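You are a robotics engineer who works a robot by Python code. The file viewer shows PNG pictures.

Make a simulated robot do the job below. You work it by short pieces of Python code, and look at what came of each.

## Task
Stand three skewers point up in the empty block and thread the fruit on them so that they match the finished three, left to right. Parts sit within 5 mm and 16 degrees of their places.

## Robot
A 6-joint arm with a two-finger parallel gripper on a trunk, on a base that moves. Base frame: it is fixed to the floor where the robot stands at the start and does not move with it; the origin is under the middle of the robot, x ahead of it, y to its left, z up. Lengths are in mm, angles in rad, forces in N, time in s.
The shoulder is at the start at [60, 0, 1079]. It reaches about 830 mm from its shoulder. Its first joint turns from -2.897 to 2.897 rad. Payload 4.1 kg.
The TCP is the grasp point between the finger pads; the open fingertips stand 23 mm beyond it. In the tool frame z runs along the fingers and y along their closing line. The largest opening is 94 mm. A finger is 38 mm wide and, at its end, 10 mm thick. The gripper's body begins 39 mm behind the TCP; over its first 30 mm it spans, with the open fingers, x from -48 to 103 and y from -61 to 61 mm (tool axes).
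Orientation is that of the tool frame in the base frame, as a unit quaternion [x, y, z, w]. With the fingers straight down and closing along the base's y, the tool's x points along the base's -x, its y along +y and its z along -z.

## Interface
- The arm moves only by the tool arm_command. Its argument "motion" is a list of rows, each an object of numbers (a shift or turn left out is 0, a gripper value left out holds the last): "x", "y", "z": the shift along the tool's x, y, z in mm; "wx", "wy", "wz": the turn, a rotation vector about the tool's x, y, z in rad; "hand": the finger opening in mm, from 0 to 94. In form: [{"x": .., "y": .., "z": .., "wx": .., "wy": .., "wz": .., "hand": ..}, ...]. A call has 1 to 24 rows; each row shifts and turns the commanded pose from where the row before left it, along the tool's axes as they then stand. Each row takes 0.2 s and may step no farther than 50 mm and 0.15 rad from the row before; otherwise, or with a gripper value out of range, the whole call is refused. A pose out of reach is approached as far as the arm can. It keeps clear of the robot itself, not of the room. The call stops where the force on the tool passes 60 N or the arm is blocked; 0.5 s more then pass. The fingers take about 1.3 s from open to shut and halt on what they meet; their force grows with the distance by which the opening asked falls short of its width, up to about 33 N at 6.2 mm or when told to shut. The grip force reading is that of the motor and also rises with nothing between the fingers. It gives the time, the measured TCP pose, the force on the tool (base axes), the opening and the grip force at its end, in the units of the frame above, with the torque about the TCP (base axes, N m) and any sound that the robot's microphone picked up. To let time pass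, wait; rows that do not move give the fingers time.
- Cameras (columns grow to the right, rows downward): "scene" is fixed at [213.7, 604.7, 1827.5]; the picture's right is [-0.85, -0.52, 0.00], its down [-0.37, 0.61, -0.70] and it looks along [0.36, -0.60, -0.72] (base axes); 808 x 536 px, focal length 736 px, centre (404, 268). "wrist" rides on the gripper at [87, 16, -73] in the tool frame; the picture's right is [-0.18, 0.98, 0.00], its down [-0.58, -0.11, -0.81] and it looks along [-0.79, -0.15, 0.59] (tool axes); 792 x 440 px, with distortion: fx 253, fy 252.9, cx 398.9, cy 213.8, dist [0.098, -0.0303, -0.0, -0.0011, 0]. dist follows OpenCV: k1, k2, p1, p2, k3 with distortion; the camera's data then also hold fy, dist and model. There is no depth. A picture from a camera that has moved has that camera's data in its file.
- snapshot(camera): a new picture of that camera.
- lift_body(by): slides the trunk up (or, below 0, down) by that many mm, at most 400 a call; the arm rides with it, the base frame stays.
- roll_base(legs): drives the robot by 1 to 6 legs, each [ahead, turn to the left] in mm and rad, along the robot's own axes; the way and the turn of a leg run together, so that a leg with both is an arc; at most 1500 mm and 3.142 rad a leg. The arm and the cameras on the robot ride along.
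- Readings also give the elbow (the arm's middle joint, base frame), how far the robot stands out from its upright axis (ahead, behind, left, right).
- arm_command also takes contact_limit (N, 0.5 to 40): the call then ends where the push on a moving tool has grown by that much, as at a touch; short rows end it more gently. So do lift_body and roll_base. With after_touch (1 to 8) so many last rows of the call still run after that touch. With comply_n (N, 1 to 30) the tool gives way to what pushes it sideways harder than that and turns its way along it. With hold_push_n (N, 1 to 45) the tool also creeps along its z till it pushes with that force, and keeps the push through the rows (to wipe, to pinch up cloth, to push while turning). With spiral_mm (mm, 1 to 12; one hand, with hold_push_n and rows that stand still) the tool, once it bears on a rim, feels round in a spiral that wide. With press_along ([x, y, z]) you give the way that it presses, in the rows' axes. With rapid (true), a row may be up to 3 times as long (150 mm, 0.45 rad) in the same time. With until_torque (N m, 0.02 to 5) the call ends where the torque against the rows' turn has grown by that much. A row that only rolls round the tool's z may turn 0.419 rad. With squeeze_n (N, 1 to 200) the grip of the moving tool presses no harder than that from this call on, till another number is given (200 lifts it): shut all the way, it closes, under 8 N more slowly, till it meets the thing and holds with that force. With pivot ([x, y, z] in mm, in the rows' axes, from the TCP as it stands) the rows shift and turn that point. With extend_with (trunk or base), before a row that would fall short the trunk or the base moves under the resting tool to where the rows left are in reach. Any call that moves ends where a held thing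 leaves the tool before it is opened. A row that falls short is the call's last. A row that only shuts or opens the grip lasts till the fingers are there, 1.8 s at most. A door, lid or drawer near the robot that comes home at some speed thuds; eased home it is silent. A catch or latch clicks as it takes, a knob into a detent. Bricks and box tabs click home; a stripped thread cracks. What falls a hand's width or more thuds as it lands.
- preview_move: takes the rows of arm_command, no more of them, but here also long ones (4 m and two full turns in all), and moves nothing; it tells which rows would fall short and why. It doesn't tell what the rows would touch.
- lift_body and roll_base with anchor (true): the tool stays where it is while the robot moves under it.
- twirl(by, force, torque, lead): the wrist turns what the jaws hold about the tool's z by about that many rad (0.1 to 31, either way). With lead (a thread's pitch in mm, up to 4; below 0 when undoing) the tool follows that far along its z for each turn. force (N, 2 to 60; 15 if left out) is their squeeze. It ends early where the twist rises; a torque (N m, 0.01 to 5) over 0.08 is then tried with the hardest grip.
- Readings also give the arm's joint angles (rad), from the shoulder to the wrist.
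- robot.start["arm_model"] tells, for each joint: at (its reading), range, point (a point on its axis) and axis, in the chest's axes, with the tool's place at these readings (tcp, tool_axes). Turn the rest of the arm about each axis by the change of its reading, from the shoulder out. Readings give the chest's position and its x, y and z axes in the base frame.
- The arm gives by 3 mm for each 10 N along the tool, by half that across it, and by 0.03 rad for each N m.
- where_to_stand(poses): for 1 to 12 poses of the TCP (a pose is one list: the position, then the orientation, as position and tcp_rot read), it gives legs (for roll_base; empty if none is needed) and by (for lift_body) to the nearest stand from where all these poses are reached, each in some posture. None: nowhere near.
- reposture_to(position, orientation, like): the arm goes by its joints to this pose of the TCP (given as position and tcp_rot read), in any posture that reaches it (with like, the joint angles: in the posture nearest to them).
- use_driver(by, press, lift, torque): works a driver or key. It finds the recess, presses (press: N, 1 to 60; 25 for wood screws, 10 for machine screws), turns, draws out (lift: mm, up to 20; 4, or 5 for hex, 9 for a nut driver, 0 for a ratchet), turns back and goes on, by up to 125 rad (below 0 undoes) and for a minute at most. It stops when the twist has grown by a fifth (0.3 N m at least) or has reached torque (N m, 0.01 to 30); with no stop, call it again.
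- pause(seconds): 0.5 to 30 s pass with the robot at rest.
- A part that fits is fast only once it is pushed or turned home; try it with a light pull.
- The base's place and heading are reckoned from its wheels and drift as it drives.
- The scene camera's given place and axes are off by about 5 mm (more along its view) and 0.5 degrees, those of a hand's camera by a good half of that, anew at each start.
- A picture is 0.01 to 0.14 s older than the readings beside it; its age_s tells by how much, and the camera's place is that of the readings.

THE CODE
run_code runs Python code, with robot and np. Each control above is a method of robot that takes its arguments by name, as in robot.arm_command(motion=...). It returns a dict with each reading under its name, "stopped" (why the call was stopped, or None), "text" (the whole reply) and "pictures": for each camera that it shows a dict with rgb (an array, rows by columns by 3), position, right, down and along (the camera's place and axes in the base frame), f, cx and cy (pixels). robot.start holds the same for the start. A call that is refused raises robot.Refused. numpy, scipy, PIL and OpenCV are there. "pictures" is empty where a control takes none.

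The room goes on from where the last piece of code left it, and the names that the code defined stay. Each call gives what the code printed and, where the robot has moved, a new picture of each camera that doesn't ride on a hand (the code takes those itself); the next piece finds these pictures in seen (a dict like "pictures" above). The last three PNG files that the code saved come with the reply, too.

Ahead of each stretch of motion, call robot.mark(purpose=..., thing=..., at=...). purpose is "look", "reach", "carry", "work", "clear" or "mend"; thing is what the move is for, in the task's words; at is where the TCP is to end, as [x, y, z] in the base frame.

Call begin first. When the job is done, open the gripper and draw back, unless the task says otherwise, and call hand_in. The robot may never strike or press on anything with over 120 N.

Request:
begin()

```text
The code runs in /workdir/runs/start0.
t: 0.0
position: [261.4, -312.9, 1030.2]
tcp_rot: [0.0, 1.0, 0.0, 0.0]
force: [-0.2, -0.2, -0.7]
moment: [-0.01, 0.0, 0.02]
grip_width: 93.9
grasp_force: 0.1
joint angles: [0.997, 0.148, 0.0, 2.072, 0.0, 0.922, -0.997]
elbow: [105.6, -67.5, 1384.2]
trunk travel left (down, up): [-509.0, 81.0]
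robot x, y, heading: [-2.9, -0.5, 0.003]
stands out: [316.0, 255.0, 272.0, 373.0]
chest position: [-0.2, 0.0, 1078.7]
chest axes: [[1.0, 0.0, 0.0], [0.0, 1.0, 0.0], [0.0, 0.0, 1.0]]
at 0 s; pictures: scene
```

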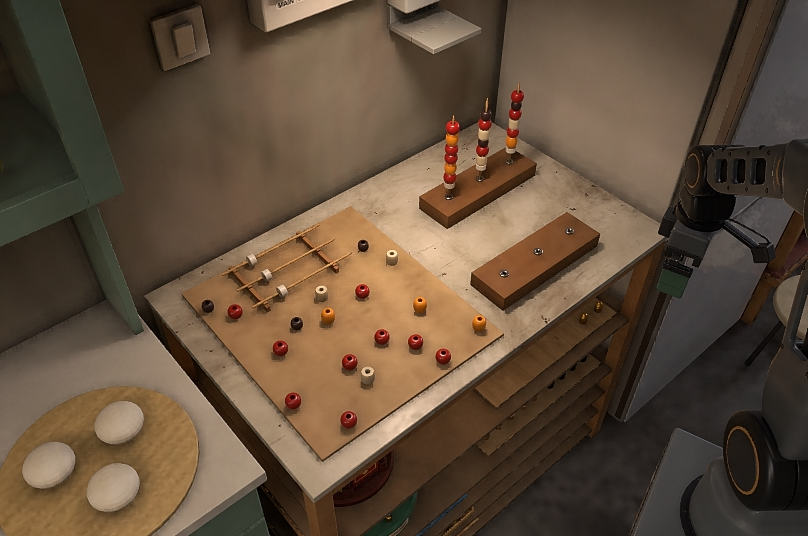

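```python
import numpy as np, cv2, json
from PIL import Image
print({k:(v if k!='pictures' else list(v.keys())) for k,v in robot.start.items()})
s=robot.snapshot(camera='scene'); w=robot.snapshot(camera='wrist')
print(s.keys())
for r in (s,w):
    for n,p in r['pictures'].items():
        print(n,{k:v for k,v in p.items() if k!='rgb'})
S=s['pictures']['scene']; W=w['pictures']['wrist']
Image.fromarray(W['rgb']).save('w0.png')
Image.fromarray(S['rgb'][70:320,400:620]).resize((1100,1250),Image.LANCZOS).save('s0a.png')
Image.fromarray(S['rgb'][195:465,170:520]).resize((1400,1080),Image.LANCZOS).save('s0b.png')
```

```text
{'stopped': None, 'text': 't: 0.0\nposition: [261.4, -312.9, 1030.2]\ntcp_rot: [0.0, 1.0, 0.0, 0.0]\nforce: [-0.2, -0.2, -0.7]\nmoment: [-0.01, 0.0, 0.02]\ngrip_width: 93.9\ngrasp_force: 0.1\njoint angles: [0.997, 0.148, 0.0, 2.072, 0.0, 0.922, -0.997]\nelbow: [105.6, -67.5, 1384.2]\ntrunk travel left (down, up): [-509.0, 81.0]\nrobot x, y, heading: [-2.9, -0.5, 0.003]\nstands out: [316.0, 255.0, 272.0, 373.0]\nchest position: [-0.2, 0.0, 1078.7]\nchest axes: [[1.0, 0.0, 0.0], [0.0, 1.0, 0.0], [0.0, 0.0, 1.0]]', 't': 0.0, 'position': [261.4, -312.9, 1030.2], 'tcp_rot': [0.0, 1.0, 0.0, 0.0], 'force': [-0.2, -0.2, -0.7], 'moment': [-0.01, 0.0, 0.02], 'grip_width': 93.9, 'grasp_force': 0.1, 'joint angles': [0.997, 0.148, 0.0, 2.072, 0.0, 0.922, -0.997], 'elbow': [105.6, -67.5, 1384.2], 'trunk travel left (down, up)': [-509.0, 81.0], 'robot x, y, heading': [-2.9, -0.5, 0.003], 'stands out': [316.0, 255.0, 272.0, 373.0], 'chest position': [-0.2, 0.0, 1078.7], 'chest axes': [[1.0, 0.0, 0.0], [0.0, 1.0, 0.0], [0.0, 0.0, 1.0]], 'pictures': ['scene', 'wrist'], 'arm_model': {'at': [0.99571, 0.148, 0.0, 2.07171, 0.0, 0.92188, -0.99571], 'range': [[-2.86234, 2.86234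], [-1.46608, 2.05949], [0.0, 0.0], [0.03491, 2.56563], [-2.86234, 2.86234], [-2.00713, 2.00713], [-3.00197, 3.00197]], 'point': [[60.0, 0.0, -160.8], [60.0, 0.0, 0.1], [67.5, -11.6, 92.7], [104.6, -68.7, 303.5], [163.2, -159.1, 267.2], [262.4, -312.3, 128.8], [262.4, -312.3, 58.8]], 'axis': [[0.0, 0.0, -1.0], [0.8392, 0.5438, 0.0], [0.0, 0.0, 0.0], [0.8392, 0.5438, 0.0], [0.4333, -0.6686, -0.6044], [0.8392, 0.5439, -0.0001], [-0.0001, 0.0, -1.0]], 'slides': [False, False, False, False, False, False, False], 'tcp': [262.4, -312.3, -48.2], 'tool_axes': [[-1.0, 0.0, 0.0001], [0.0, 1.0, 0.0], [-0.0001, 0.0, -1.0]]}}
dict_keys(['stopped', 'text', 'taken', 'pictures'])
scene {'position': array([ 213.7,  604.7, 1827.5]), 'right': array([-0.8544, -0.5196,  0.    ]), 'down': array([-0.3719,  0.6116, -0.6983]), 'along': array([ 0.3628, -0.5966, -0.7158]), 'f': 736.3, 'cx': 404.0, 'cy': 268.0, 'age_s': 0.065}
wrist {'position': array([ 175.4, -295.2, 1101.7]), 'right': array([ 0.1838,  0.983 , -0.0013]), 'down': array([ 0.5822, -0.1078,  0.8059]), 'along': array([ 0.792 , -0.1489, -0.5921]), 'f': 253.0, 'cx': 398.9, 'cy': 213.8, 'fy': 252.9, 'dist': array([ 0.098 , -0.0303, -0.    , -0.0011,  0.    ]), 'model': 'radial', 'age_s': 0.024}
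at 0 s; pictures: w0.png, s0a.png, s0b.png
```

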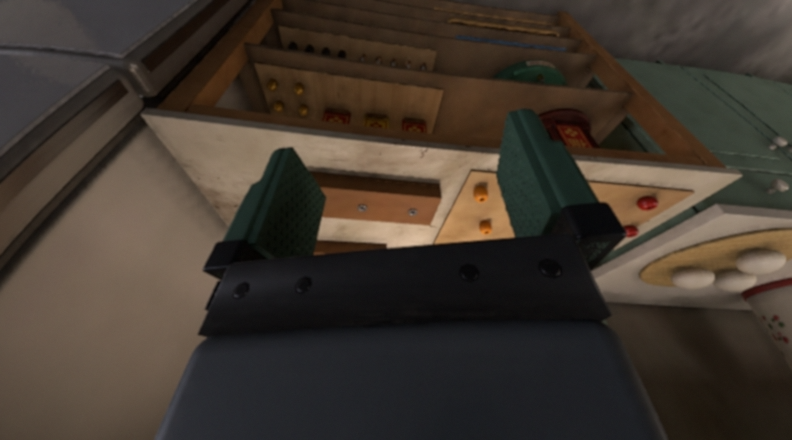

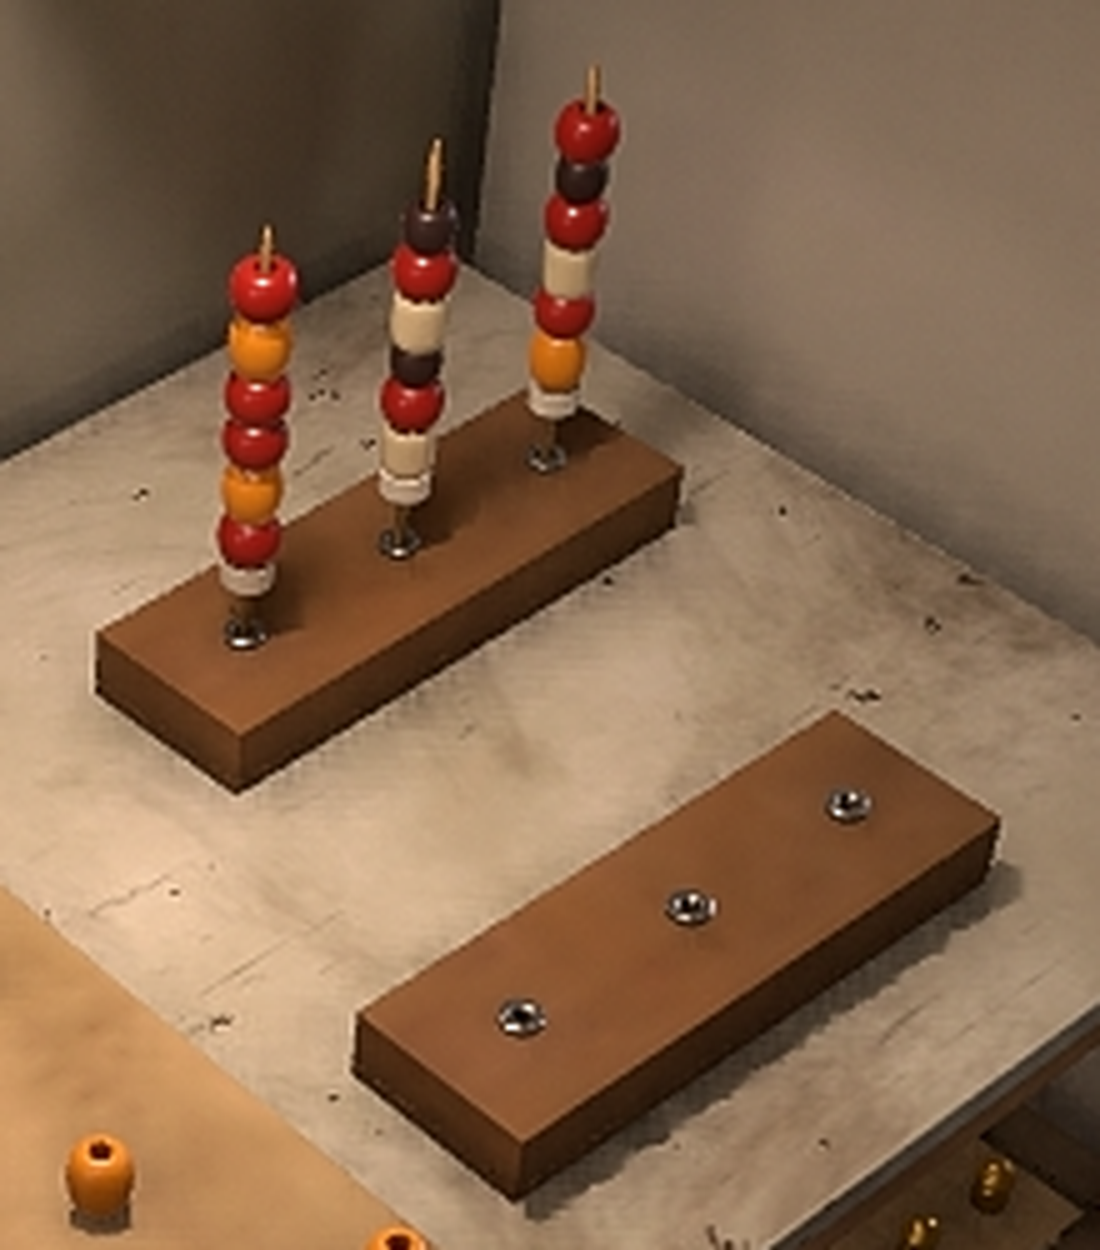

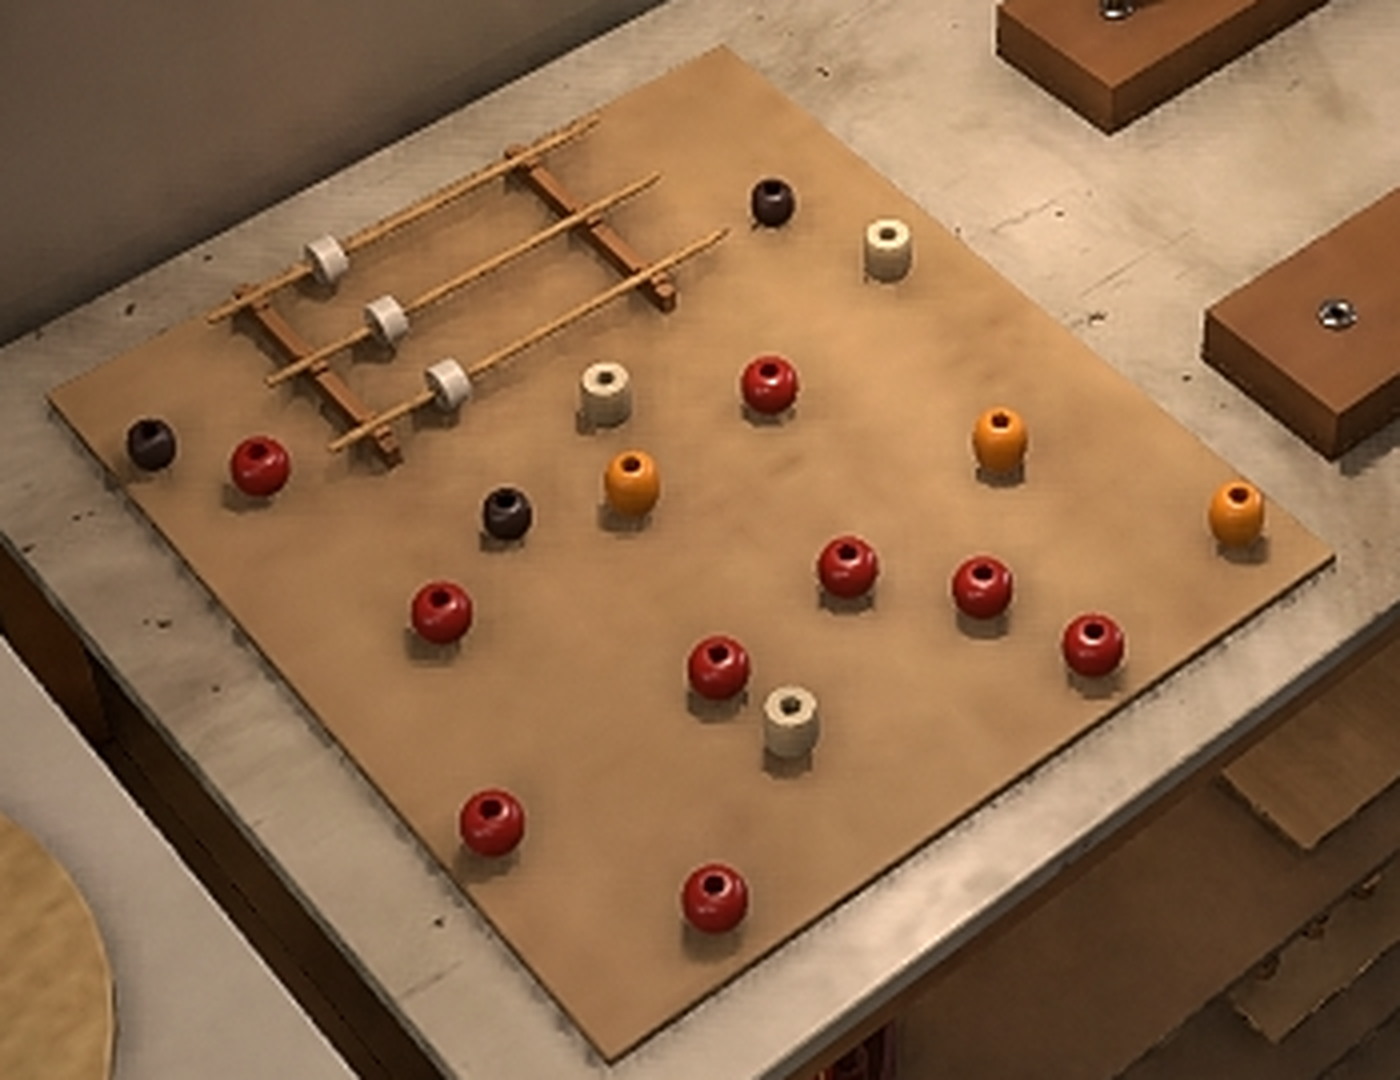

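```python
from scipy.spatial.transform import Rotation as Rot
from scipy.optimize import least_squares
def camR(c): return np.array([c['right'],c['down'],c['along']])
def ray(c,u,v):
    if 'dist' in c and c.get('dist') is not None:
        K=np.array([[c['f'],0,c['cx']],[0,c.get('fy',c['f']),c['cy']],[0,0,1]])
        p=cv2.undistortPointsIter(np.array([[[u,v]]],float),K,np.array(c['dist'],float),None,None,(3,100,1e-10))[0,0]
    else: p=[(u-c['cx'])/c['f'],(v-c['cy'])/c['f']]
    d=camR(c).T@np.array([p[0],p[1],1.]); return d/np.linalg.norm(d)
def proj(c,P):
    P=np.atleast_2d(np.array(P,float)); q=(P-c['position'])@camR(c).T
    x=q[:,0]/q[:,2]; y=q[:,1]/q[:,2]
    if c.get('dist') is not None:
        k1,k2,p1,p2,k3=c['dist']; r2=x*x+y*y; k=1+k1*r2+k2*r2**2+k3*r2**3
        x,y=x*k+2*p1*x*y+p2*(r2+2*x*x), y*k+p1*(r2+2*y*y)+2*p2*x*y
    o=np.c_[c['f']*x+c['cx'],c.get('fy',c['f'])*y+c['cy']]
    return o if len(o)>1 else o[0]
def onz(c,u,v,z):
    d=ray(c,u,v); return c['position']+d*(z-c['position'][2])/d[2]
def tri(obs):
    A=np.zeros((3,3));b=np.zeros(3)
    for c,u,v in obs:
        d=ray(c,u,v);M=np.eye(3)-np.outer(d,d);A+=M;b+=M@c['position']
    P=np.linalg.solve(A,b)
    return P,[float(np.linalg.norm(np.cross(P-c['position'],ray(c,u,v)))) for c,u,v in obs]
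def crop(c,u0,v0,u1,v1,k,name,grid=10,gamma=1.0):
    im=c['rgb'] if isinstance(c,dict) else c
    a=im[v0:v1,u0:u1]
    if gamma!=1: a=(255*(a/255.)**gamma).astype(np.uint8)
    a=np.ascontiguousarray(cv2.resize(a,None,fx=k,fy=k,interpolation=cv2.INTER_CUBIC))
    if grid:
        for u in range(-(-u0//grid)*grid,u1,grid):
            x=int((u-u0+.5)*k); cv2.line(a,(x,0),(x,8),(0,255,255),1); cv2.putText(a,str(u),(x-12,20),0,.4,(0,255,255),1)
        for v in range(-(-v0//grid)*grid,v1,grid):
            y=int((v-v0+.5)*k); cv2.line(a,(0,y),(8,y),(0,255,255),1); cv2.putText(a,str(v),(10,y+4),0,.4,(0,255,255),1)
    if name: Image.fromarray(a).save(name)
    return a
np.set_printoptions(precision=2,suppress=True,linewidth=160)
crop(W,290,150,530,260,6,'w0a.png',gamma=.8)
crop(W,580,150,760,260,6,'w0b.png',gamma=.8)
for n,a,b in [('eyeL',(503.8,273.2),(412,211)),('eyeM',(537.7,251.2),(362,208)),('or1',(479,323),(480,193)),('or2',(419.5,305),(486,228)),('red',(348.3,419.3),(647,202)),('corner',(315,499),(742,174))]:
    print(n,tri([(S,*a),(W,*b)]))
```

```text
eyeL (array([ 563.09, -340.4 ,  804.69]), [3.8359409323761655, 3.8359409323762184])
eyeM (array([ 531.8 , -429.92,  807.18]), [5.241400455235829, 5.241400455235635])
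or1 (array([ 550.59, -212.96,  791.1 ]), [2.7750011234119834, 2.7750011234121965])
or2 (array([ 665.5 , -192.89,  794.97]), [4.198708363547298, 4.198708363547396])
red (array([637.69,  83.58, 790.8 ]), [0.5402425032441377, 0.5402425032439729])
corner (array([609.36, 217.93, 771.62]), [1.0764085085119734, 1.076408508512143])
at 0 s; pictures: w0a.png, w0b.png
```

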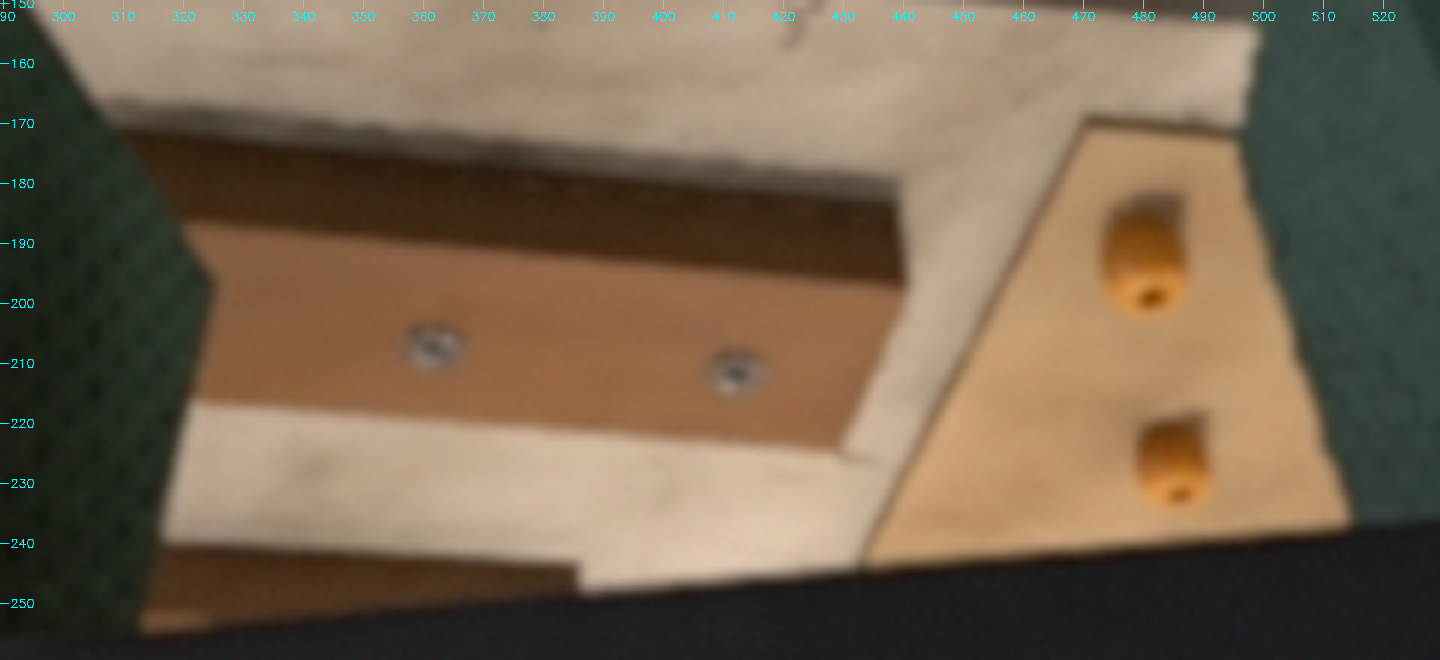

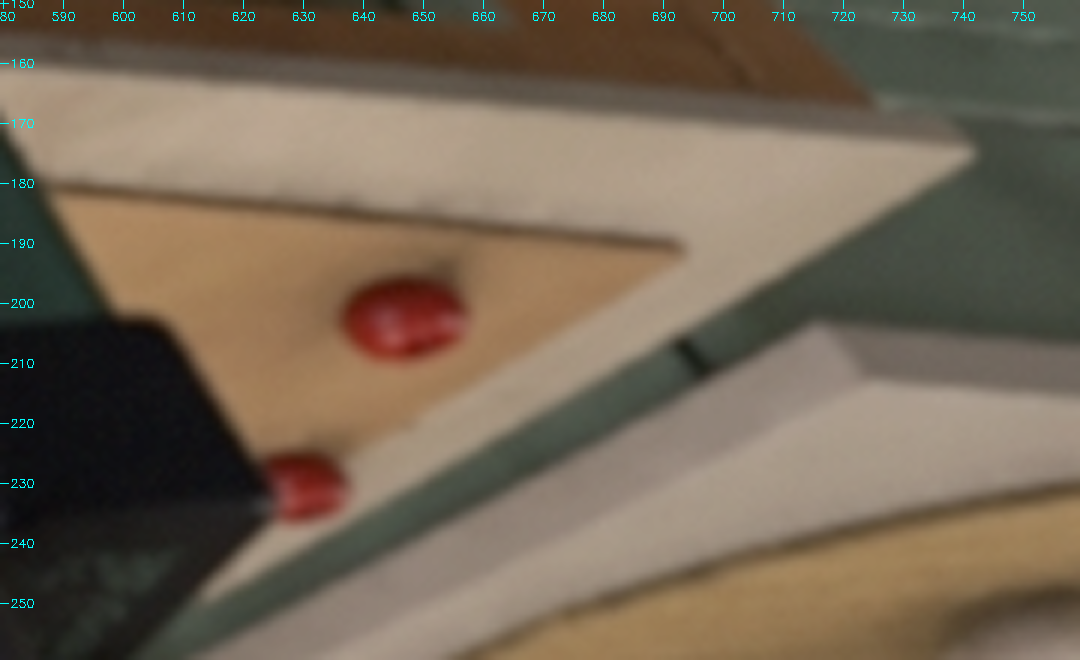

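```python
# average several scene pictures for less grain
ims=[robot.snapshot(camera='scene')['pictures']['scene']['rgb'].astype(float) for _ in range(8)]
S0=dict(S); S0['rgb']=np.mean(ims,0).astype(np.uint8)
def fb(x,y): return (170+(x+.5)/4-.5,195+(y+.5)/4-.5)
def fa(x,y): return (400+(x+.5)/5-.5,70+(y+.5)/5-.5)
fr={'d1':(151,445),'r1':(260,466),'d2':(507,514),'r2':(441,612),'r3':(492,822),'r4':(715,898),'r5':(718,667),'b1':(791,722),'r6':(848,567),'r7':(982,587),'r8':(1093,645),'o1':(1237,513),'o2':(1000,440),'r9':(769,384),'o3':(632,483),'b2':(606,394),'d3':(772,202),'b3':(888,249)}
for k,v in fr.items(): print(k,fb(*v),onz(S,*fb(*v),790))
for k,v in {'bd1':(47,397),'bd2':(722,45),'bd3':(1336,557),'bd4':(612,1060)}.items(): print(k,onz(S,*fb(*v),777))
for k,v in {'butt1':(209,320),'col1':(326,259),'tip1':(600,120),'butt2':(267,382),'col2':(387,319),'tip2':(661,175),'butt3':(331,448),'col3':(448,383),'tip3':(729,232)}.items(): print(k,onz(S,*fb(*v),795))
for k,v in {'eL':(521,1017),'eM':(690,907),'eR':(848,804),'mL':(245,634),'mM':(398,543),'mR':(546,458),'c1':(357,1015),'c2':(523,1143),'c3':(1001,820),'c4':(836,710),'m1':(97,633),'m2':(240,735),'m3':(684,467)}.items(): print(k,fa(*v),onz(S,*fa(*v),804))
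for k,v in {'t1':(145,296),'t2':(315,499),'t3':(668,237),'t4':(493,123)}.items(): print(k,onz(S,*v,772))
def height_above(c,P,u,v):
    d=ray(c,u,v); o=c['position']; t=np.dot(P[:2]-o[:2],d[:2])/np.dot(d[:2],d[:2]); return o+t*d
for b,ts in [((245,634),[(247,580),(249,540),(252,492),(255,443),(258,398),(261,348),(264,287),(268,226)]),((398,543),[(405,489),(432,228),(437,139)]),((546,458),[(553,404),(587,130),(596,66)])]:
    P=onz(S,*fa(*b),804)
    for t in ts: print(height_above(S,P,*fa(*t)))
    print()
print(height_above(S,onz(S,*fa(523,1143),804),*fa(518,1198)))
crop(S0,210,215,360,320,9,'s0c.png')
crop(S0,435,75,535,210,9,'s0d.png')
crop(S0,485,215,590,290,12,'s0e.png')
```

```text
d1 (207.375, 305.875) [1002.92   16.22  790.  ]
r1 (234.625, 311.125) [950.74  -0.29 790.  ]
d2 (296.375, 323.125) [834.84 -36.73 790.  ]
r2 (279.875, 347.625) [825.48  24.05 790.  ]
r3 (292.625, 400.125) [738.31 101.12 790.  ]
r4 (348.375, 419.125) [637.59  83.23 790.  ]
r5 (349.125, 361.375) [702.96 -14.83 790.  ]
b1 (367.375, 375.125) [659.46  -6.8  790.  ]
r6 (381.625, 336.375) [684.48 -91.73 790.  ]
r7 (415.125, 341.375) [ 626.95 -113.27  790.  ]
r8 (442.875, 355.875) [ 568.52 -110.7   790.  ]
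o1 (478.875, 322.875) [ 549.06 -211.22  790.  ]
o2 (419.625, 304.625) [ 664.58 -193.2   790.  ]
r9 (361.875, 290.625) [ 776.95 -166.58  790.  ]
o3 (327.625, 315.375) [796.73 -81.78 790.  ]
b2 (321.125, 293.125) [ 839.71 -120.86  790.  ]
d3 (362.625, 245.125) [ 845.02 -271.81  790.  ]
b3 (391.625, 256.875) [ 776.81 -273.71  790.  ]
bd1 [1076.51   11.58  777.  ]
bd2 [ 944.06 -371.12  777.  ]
bd3 [ 502.45 -221.62  777.  ]
bd4 [635.57 159.93 777.  ]
butt1 [1029.87  -56.73  795.  ]
col1 [1008.26 -118.85  795.  ]
tip1 [ 952.29 -272.35  795.  ]
butt2 [979.03 -39.83 795.  ]
col2 [ 956.46 -102.16  795.  ]
tip2 [ 901.29 -254.73  795.  ]
butt3 [926.2  -23.11 795.  ]
col3 [905.05 -84.07 795.  ]
tip3 [ 848.4 -238.4  795. ]
eL (503.8, 273.0) [ 560.96 -336.89  804.  ]
eM (537.6, 251.0) [ 530.19 -426.59  804.  ]
eR (569.2, 230.4) [ 499.76 -515.52  804.  ]
mL (448.6, 196.4) [ 762.2  -481.44  804.  ]
mM (479.2, 178.2) [ 734.5  -570.75  804.  ]
mR (508.8, 161.2) [ 705.26 -659.9   804.  ]
c1 (471.0, 272.6) [ 615.52 -304.96  804.  ]
c2 (504.2, 298.2) [ 531.67 -278.27  804.  ]
c3 (599.8, 233.6) [ 442.87 -538.91  804.  ]
c4 (566.8, 211.6) [ 526.44 -567.19  804.  ]
m1 (419.0, 196.2) [ 816.8  -449.01  804.  ]
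m2 (447.6, 216.6) [ 732.57 -423.42  804.  ]
m3 (536.4, 163.0) [ 649.19 -686.26  804.  ]
t1 [1136.75   49.38  772.  ]
t2 [608.18 218.67 772.  ]
t3 [ 324.59 -638.79  772.  ]
t4 [ 821.07 -818.7   772.  ]
[ 762.59 -481.24  833.74]
[ 762.69 -481.19  855.27]
[ 762.57 -481.25  880.57]
[ 762.48 -481.3   905.79]
[ 762.32 -481.38  928.43]
[ 762.25 -481.41  953.02]
[ 762.41 -481.34  982.23]
[ 762.21 -481.43 1010.64]

[ 733.72 -571.09  833.99]
[ 732.76 -571.52  968.15]
[ 733.99 -570.98 1010.15]

[ 705.2  -659.92  834.07]
[ 705.51 -659.8   975.34]
[ 705.18 -659.93 1005.92]

[ 530.62 -278.64  773.05]
at 0 s; pictures: s0c.png, s0d.png, s0e.png
```

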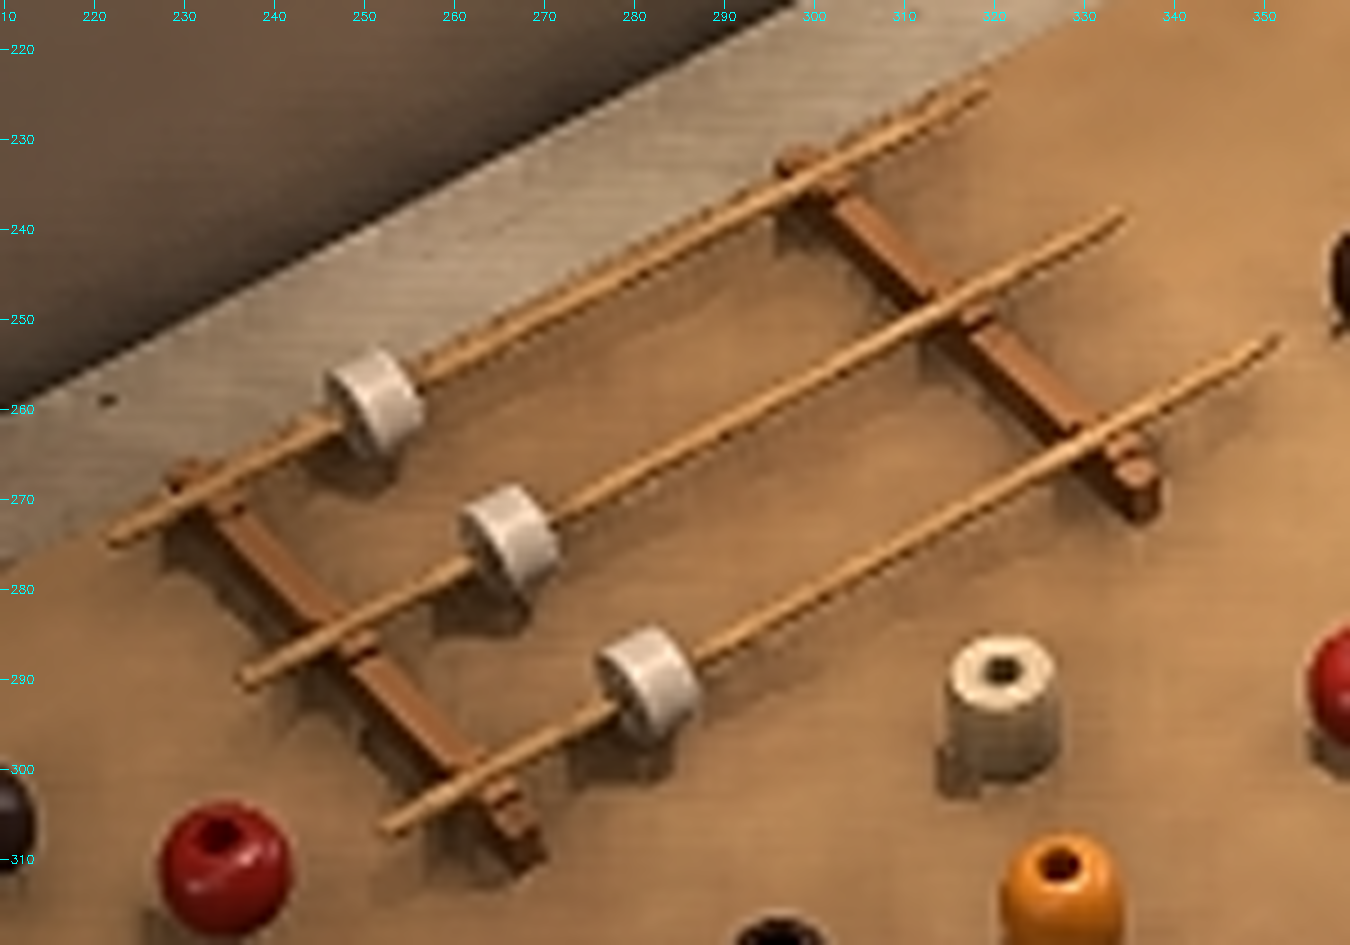

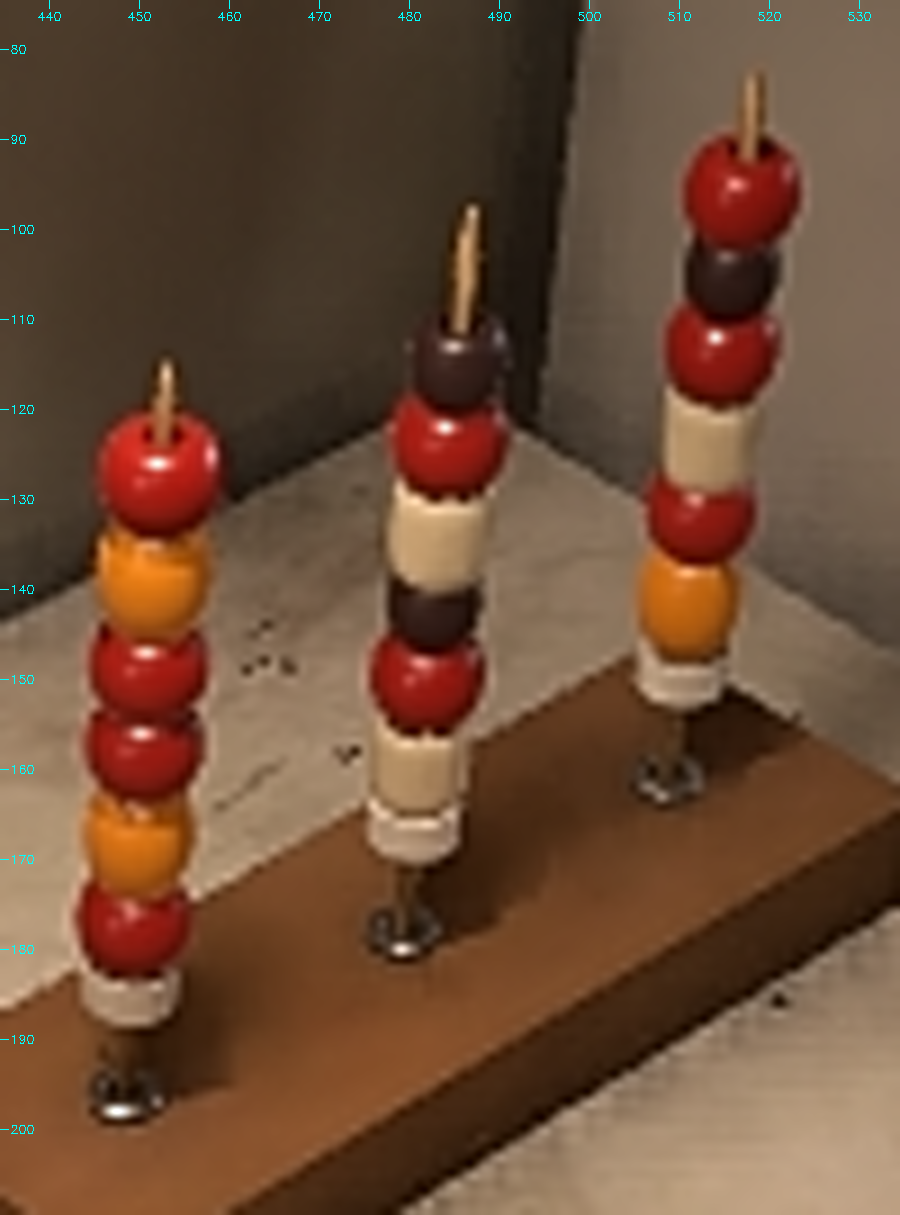

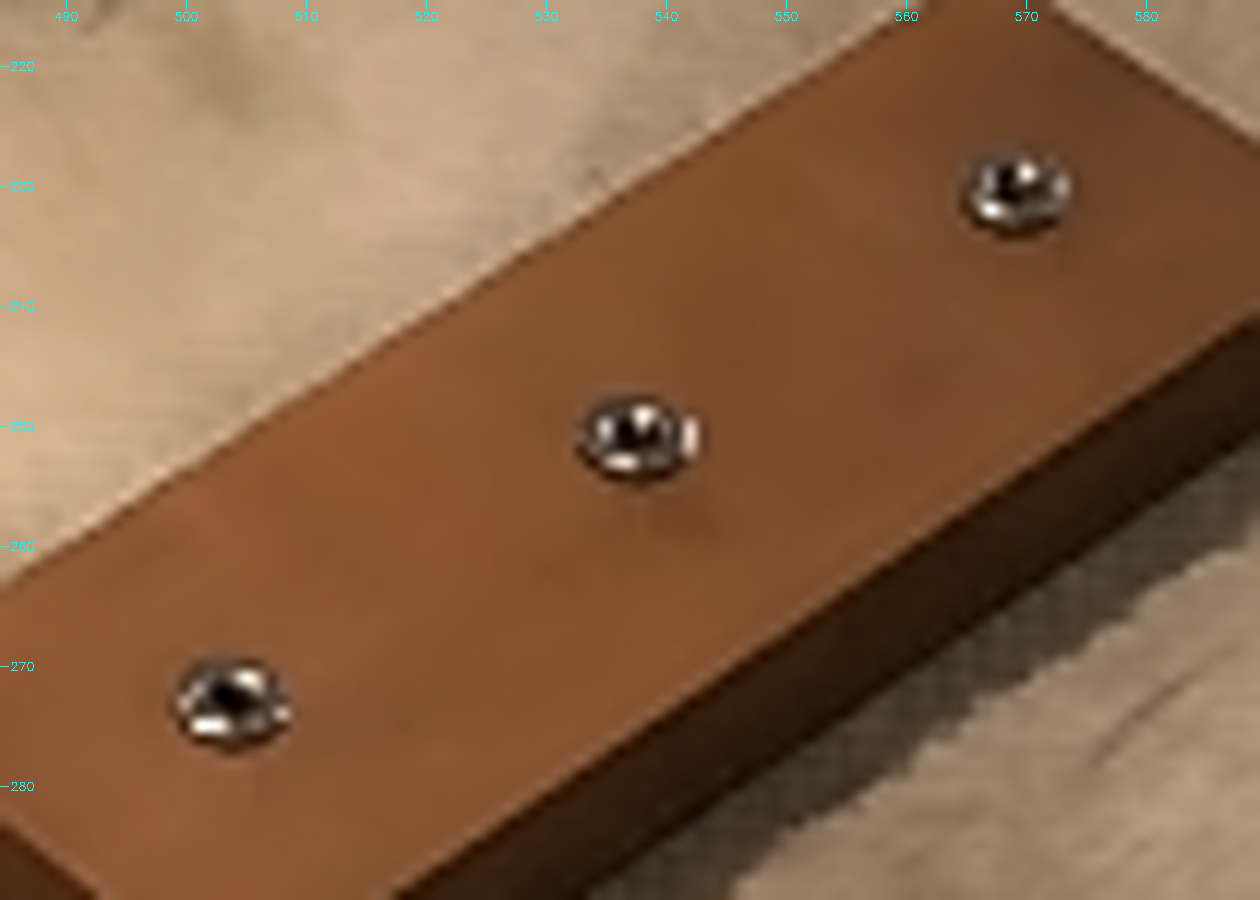

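```python
crop(S0,640,130,808,320,6,'s0g.png',grid=20,gamma=.55)
ims=[robot.snapshot(camera='wrist')['pictures']['wrist']['rgb'].astype(float) for _ in range(6)]
W0=dict(W); W0['rgb']=np.mean(ims,0).astype(np.uint8)
crop(W0,180,90,640,350,3,'w0g.png',grid=20,gamma=.55)
crop(S0,560,300,808,536,4,'s0h.png',grid=20,gamma=.55)
for z in (100,150,200,250,300,350): print(z,onz(S,676,429,z),onz(S,728,447,z),onz(S,632,535,z))
print(robot.where_to_stand(poses=[[1008,-119,805,0,1,0,0]]))
```

```text
100 [ 145.78 -697.78  100.  ] [  11.64 -715.09  100.  ] [ 148.4  -350.34  100.  ]
150 [ 147.74 -660.08  150.  ] [  17.49 -676.89  150.  ] [ 150.29 -322.7   150.  ]
200 [ 149.71 -622.38  200.  ] [  23.34 -638.69  200.  ] [ 152.18 -295.05  200.  ]
250 [ 151.67 -584.69  250.  ] [  29.19 -600.49  250.  ] [ 154.07 -267.41  250.  ]
300 [ 153.64 -546.99  300.  ] [  35.04 -562.29  300.  ] [ 155.96 -239.77  300.  ]
350 [ 155.61 -509.29  350.  ] [  40.88 -524.09  350.  ] [ 157.85 -212.13  350.  ]
{'stopped': None, 'text': 'legs: None\nby: None', 'legs': None, 'by': None, 'pictures': {}}
at 0 s; pictures: scene, s0g.png, w0g.png, s0h.png
```

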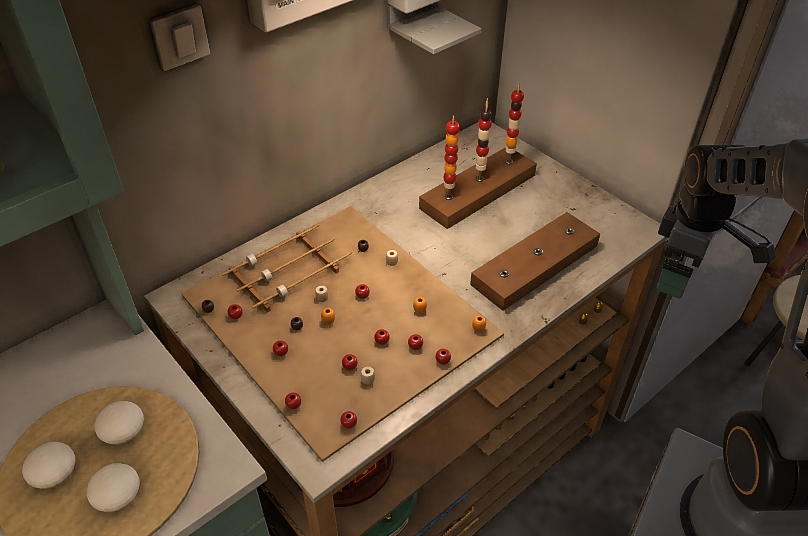

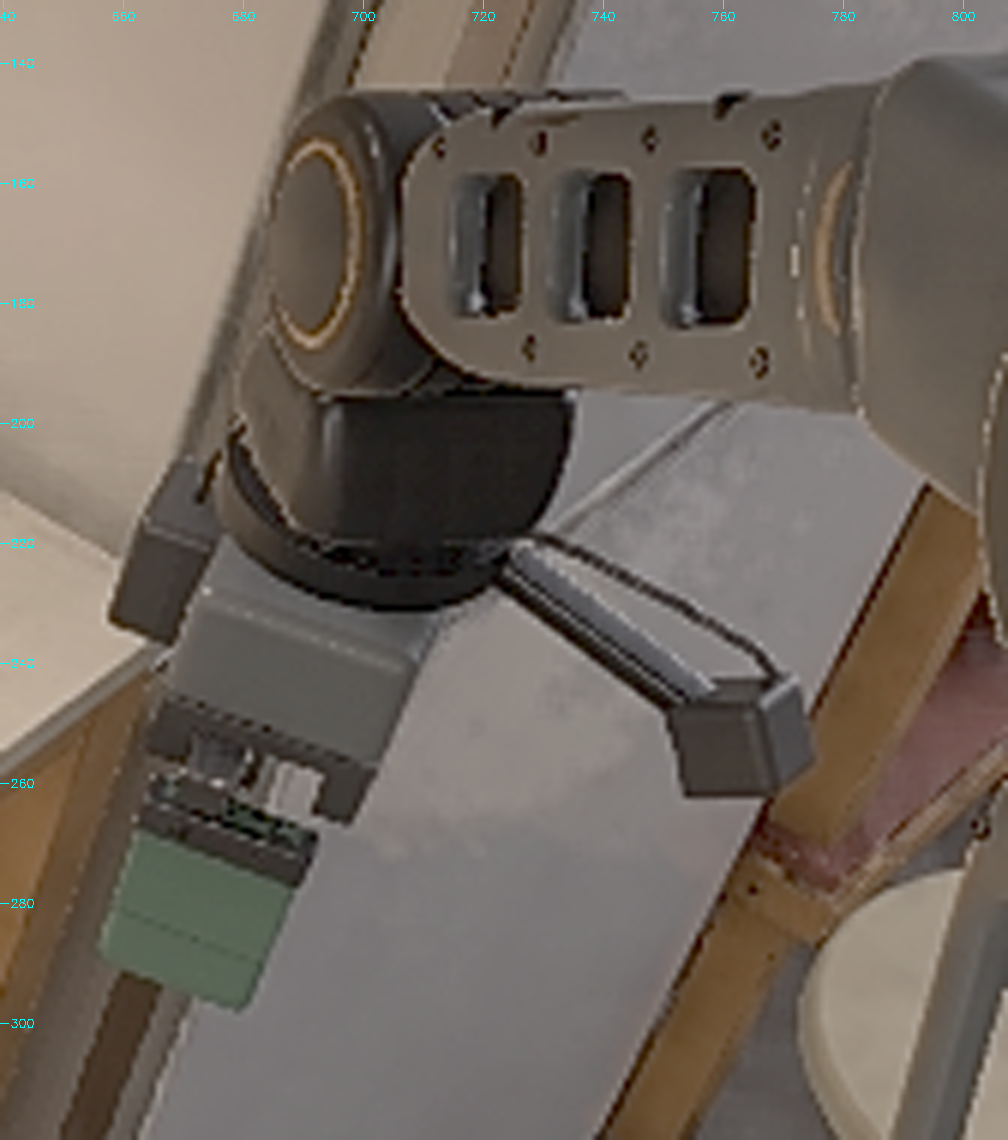

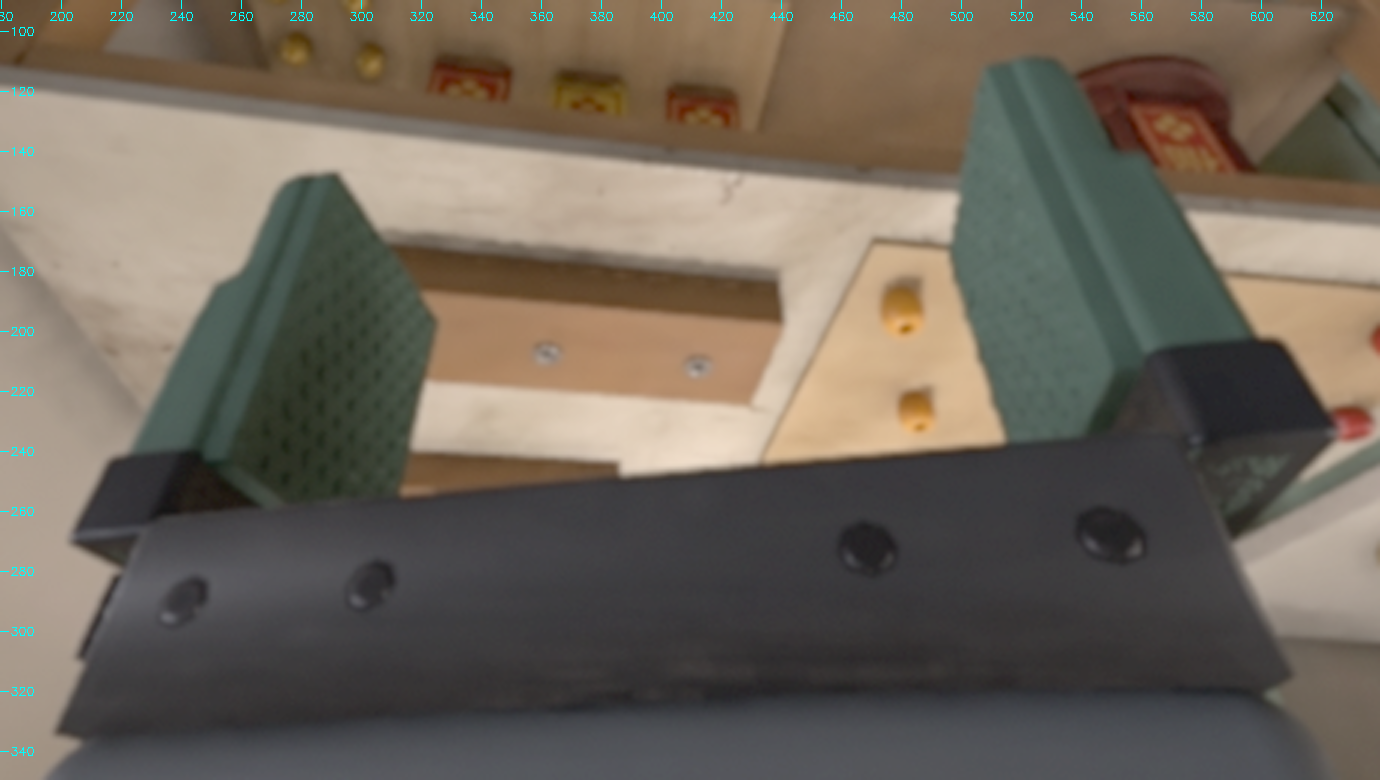

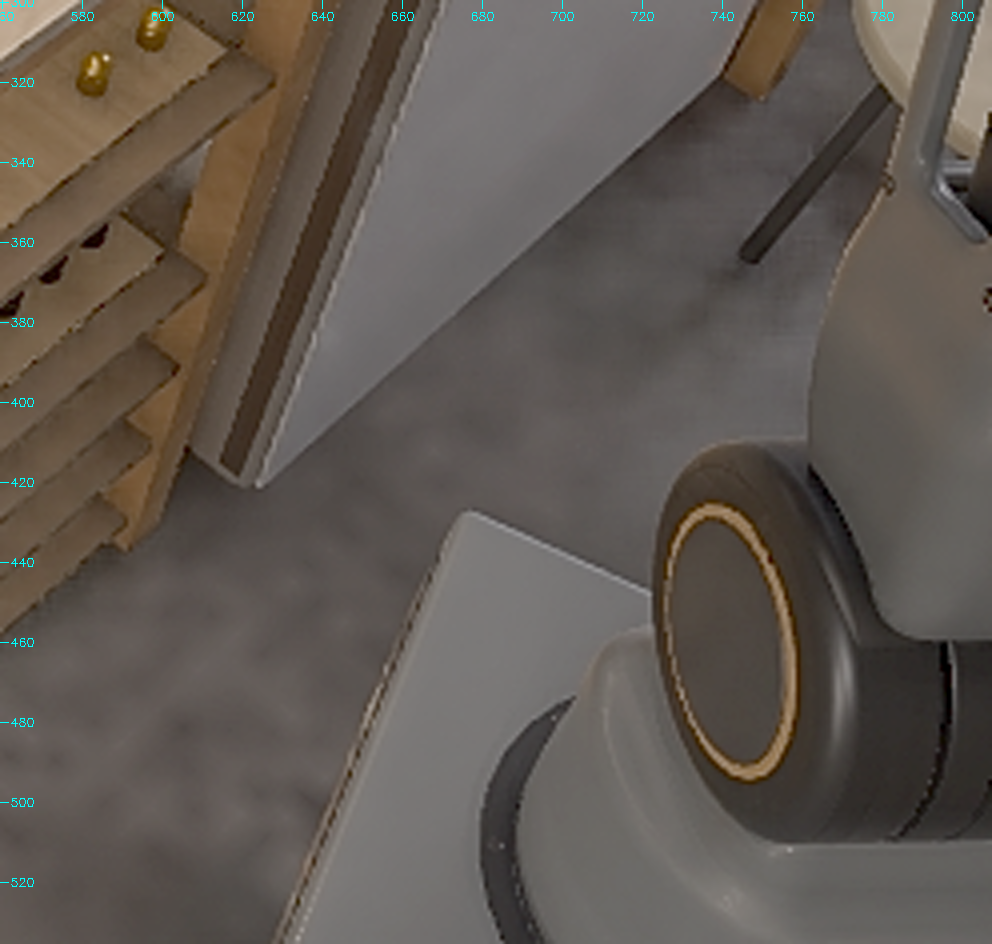

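```python
def pose_of(r): return np.array(r['position'],float),Rot.from_quat(r['tcp_rot']).as_matrix()
p0,R0=pose_of(robot.start)
def cam_in_tool(c,p,R):
    d=dict(c); d['position']=R.T@(c['position']-p)
    for k in ('right','down','along'): d[k]=R.T@c[k]
    return d
WT=cam_in_tool(W,p0,R0); print({k:WT[k] for k in ('position','right','down','along')})
def ony(c,u,v,y):
    d=ray(c,u,v); return c['position']+d*(y-c['position'][1])/d[1]
for n,u,v,y in [('Ltip near',292,147.5,-47),('Ltip far',325,196,-47),('Lroot near',252,243,-47),('Rtip near',509,111,47),('Rtip far',497,175,47),('Rroot near',552,213,47)]:
    print(n,ony(WT,u,v,y))
for u,v in [(228,262),(400,248),(572,234)]: print('palm',onz(WT,u,v,-39))
ST=cam_in_tool(S,p0,R0)
for n,u,v,y in [('tipA',656,287,57),('tipB',680,298,57),('rootA',663,267,61),('rootB',689,277,61),('bodyA',664,254,45),('bodyB',697,267,45),('topA',673,227,40),('topB',709,240,40),('box',658,233,15),('box',668,237,15),('box',671,206,0),('cam',753,262,28),('cam',768,262,28),('cam',751,247,28),('cam',766,247,28),('cam',775,256,4),('stalk',725,223,10),('stalk',755,246,16)]:
    print(n,ony(ST,u,v,y))
print(proj(S,[p0,W['position']]))
print(onz(S,676,427,918),onz(S,630,535,918))
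print(onz(S,622,421,0),onz(S,606,411,0),onz(S,591,437,0), onz(S,741,318,0))
AM=robot.start['arm_model']
JI=[0,1,3,4,5,6]
q_at=np.array(AM['at'])[JI]; PT=np.array(AM['point'])[JI]; AX=np.array(AM['axis'])[JI]; AX/=np.linalg.norm(AX,axis=1)[:,None]
RNG=np.array(AM['range'])[JI]
def fk(q,allp=False):
    R=np.eye(3);t=np.zeros(3);pts=[];axs=[]
    for i in range(6):
        pts.append(R@PT[i]+t);axs.append(R@AX[i])
        Ri=Rot.from_rotvec(AX[i]*(q[i]-q_at[i])).as_matrix()
        t=t+R@(PT[i]-Ri@PT[i]);R=R@Ri
    p=R@np.array(AM['tcp'])+t; Rt=R@np.array(AM['tool_axes']).T
    return (p,Rt,np.array(pts),np.array(axs)) if allp else (p,Rt)
print(fk(np.zeros(6),True))
```

```text
{'position': array([ 86. ,  17.7, -71.5]), 'right': array([-0.18,  0.98,  0.  ]), 'down': array([-0.58, -0.11, -0.81]), 'along': array([-0.79, -0.15,  0.59])}
Ltip near [ 16.45 -47.    26.45]
Ltip far [-20.08 -47.    26.95]
Lroot near [ 17.76 -47.   -26.14]
Rtip near [25.53 47.   14.63]
Rtip far [-7.3  47.   14.59]
Rroot near [ 24.77  47.   -30.92]
palm [ 28.89 -41.42 -39.  ]
palm [ 27.4   7.  -39. ]
palm [ 27.32  47.85 -39.  ]
tipA [-21.25  57.    35.13]
tipB [16.96 57.   38.37]
rootA [-21.21  61.   -12.45]
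rootB [ 17.85  61.   -12.14]
bodyA [-27.43  45.   -23.  ]
bodyB [ 22.41  45.   -21.65]
topA [-28.63  40.   -73.26]
topB [ 23.51  40.   -72.97]
box [-48.44  15.   -31.85]
box [-32.79  15.   -31.16]
box [-44.76   0.   -76.62]
cam [ 88.77  28.   -52.24]
cam [106.31  28.   -61.43]
cam [ 78.    28.   -76.56]
cam [ 95.43  28.   -85.33]
cam [112.56   4.   -56.2 ]
stalk [ 33.94  10.   -87.34]
stalk [ 82.6   16.   -70.92]
[[686.75 253.61]
 [757.36 247.3 ]]
[178.92 -84.28 918.  ] [181.5  103.21 918.  ]
[ 282.81 -718.53    0.  ] [ 334.27 -726.87    0.  ] [ 339.79 -622.26    0.  ] [   85.58 -1293.83    -0.  ]
(array([ 60.06,   0.04, 826.09]), array([[ 1.,  0.,  0.],
       [-0.,  1.,  0.],
       [-0., -0.,  1.]]), array([[  60.  ,    0.  , -160.8 ],
       [  60.  ,    0.  ,    0.1 ],
       [  96.27,    0.06,  312.26],
       [  60.09,    0.09,  420.03],
       [  60.06,    0.03,  649.09],
       [  60.06,    0.03,  719.09]]), array([[ 0.,  0., -1.],
       [ 0.,  1.,  0.],
       [ 0.,  1.,  0.],
       [ 0.,  0.,  1.],
       [ 0.,  1., -0.],
       [ 0.,  0.,  1.]]))
at 0 s; pictures: none, as the robot has not moved
```

```python
import time
ang=np.arctan2(-0.314,0.949)
A=np.array([np.cos(ang),np.sin(ang),0]); L=np.array([-np.sin(ang),np.cos(ang),0]); Z=np.array([0,0,1.])
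TB=np.array([A,L,Z])   # base->table
def al(P): return np.array(P)@TB.T
def xy(a,l,z): return a*A+l*L+z*Z
print('counter corner',tri([(S,266,477),(W,724,212)]), al(tri([(S,266,477),(W,724,212)])[0]))
print('table R corner',tri([(S,668,237),(W,141,113)]))
for a in (800,850,880,900,920,940,960):
    r=robot.where_to_stand(poses=[list(xy(a,100,810))+list(Rot.from_matrix(np.array([-L,-A,-Z]).T).as_quat())])
    legs=r['legs']
    if legs is not None:
        x=y=h=0
        for d,t in legs:
            if abs(t)<1e-6: x+=d*np.cos(h); y+=d*np.sin(h)
            else: x+=d/t*(np.sin(h+t)-np.sin(h)); y+=-d/t*(np.cos(h+t)-np.cos(h)); h+=t
        print(a,legs,r['by'],al([x,y,0]),np.degrees(h-ang))
    else: print(a,None)
```

```text
counter corner (array([689.88, 233.72, 792.52]), [3.6711664610928345, 3.6711664610928834]) [581.54 438.6  792.52]
table R corner (array([ 328.02, -684.08,  751.57]), [13.735585214866592, 13.735585214866765])
800 [[0.0, -0.321], [237.2, 0.0], [0.0, 0.059]] 0.0 [237.2   -0.35   0.  ] 3.2965739195099166
850 [[0.0, -0.321], [237.2, 0.0], [0.0, 0.059]] -100.0 [237.2   -0.35   0.  ] 3.2965739195099166
880 [[0.0, -0.321], [237.2, 0.0], [0.0, 0.059]] -100.0 [237.2   -0.35   0.  ] 3.2965739195099166
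900 [[0.0, -0.321], [237.2, 0.0], [0.0, 0.059]] -100.0 [237.2   -0.35   0.  ] 3.2965739195099166
920 None
940 None
960 None
at 0 s; pictures: scene
```

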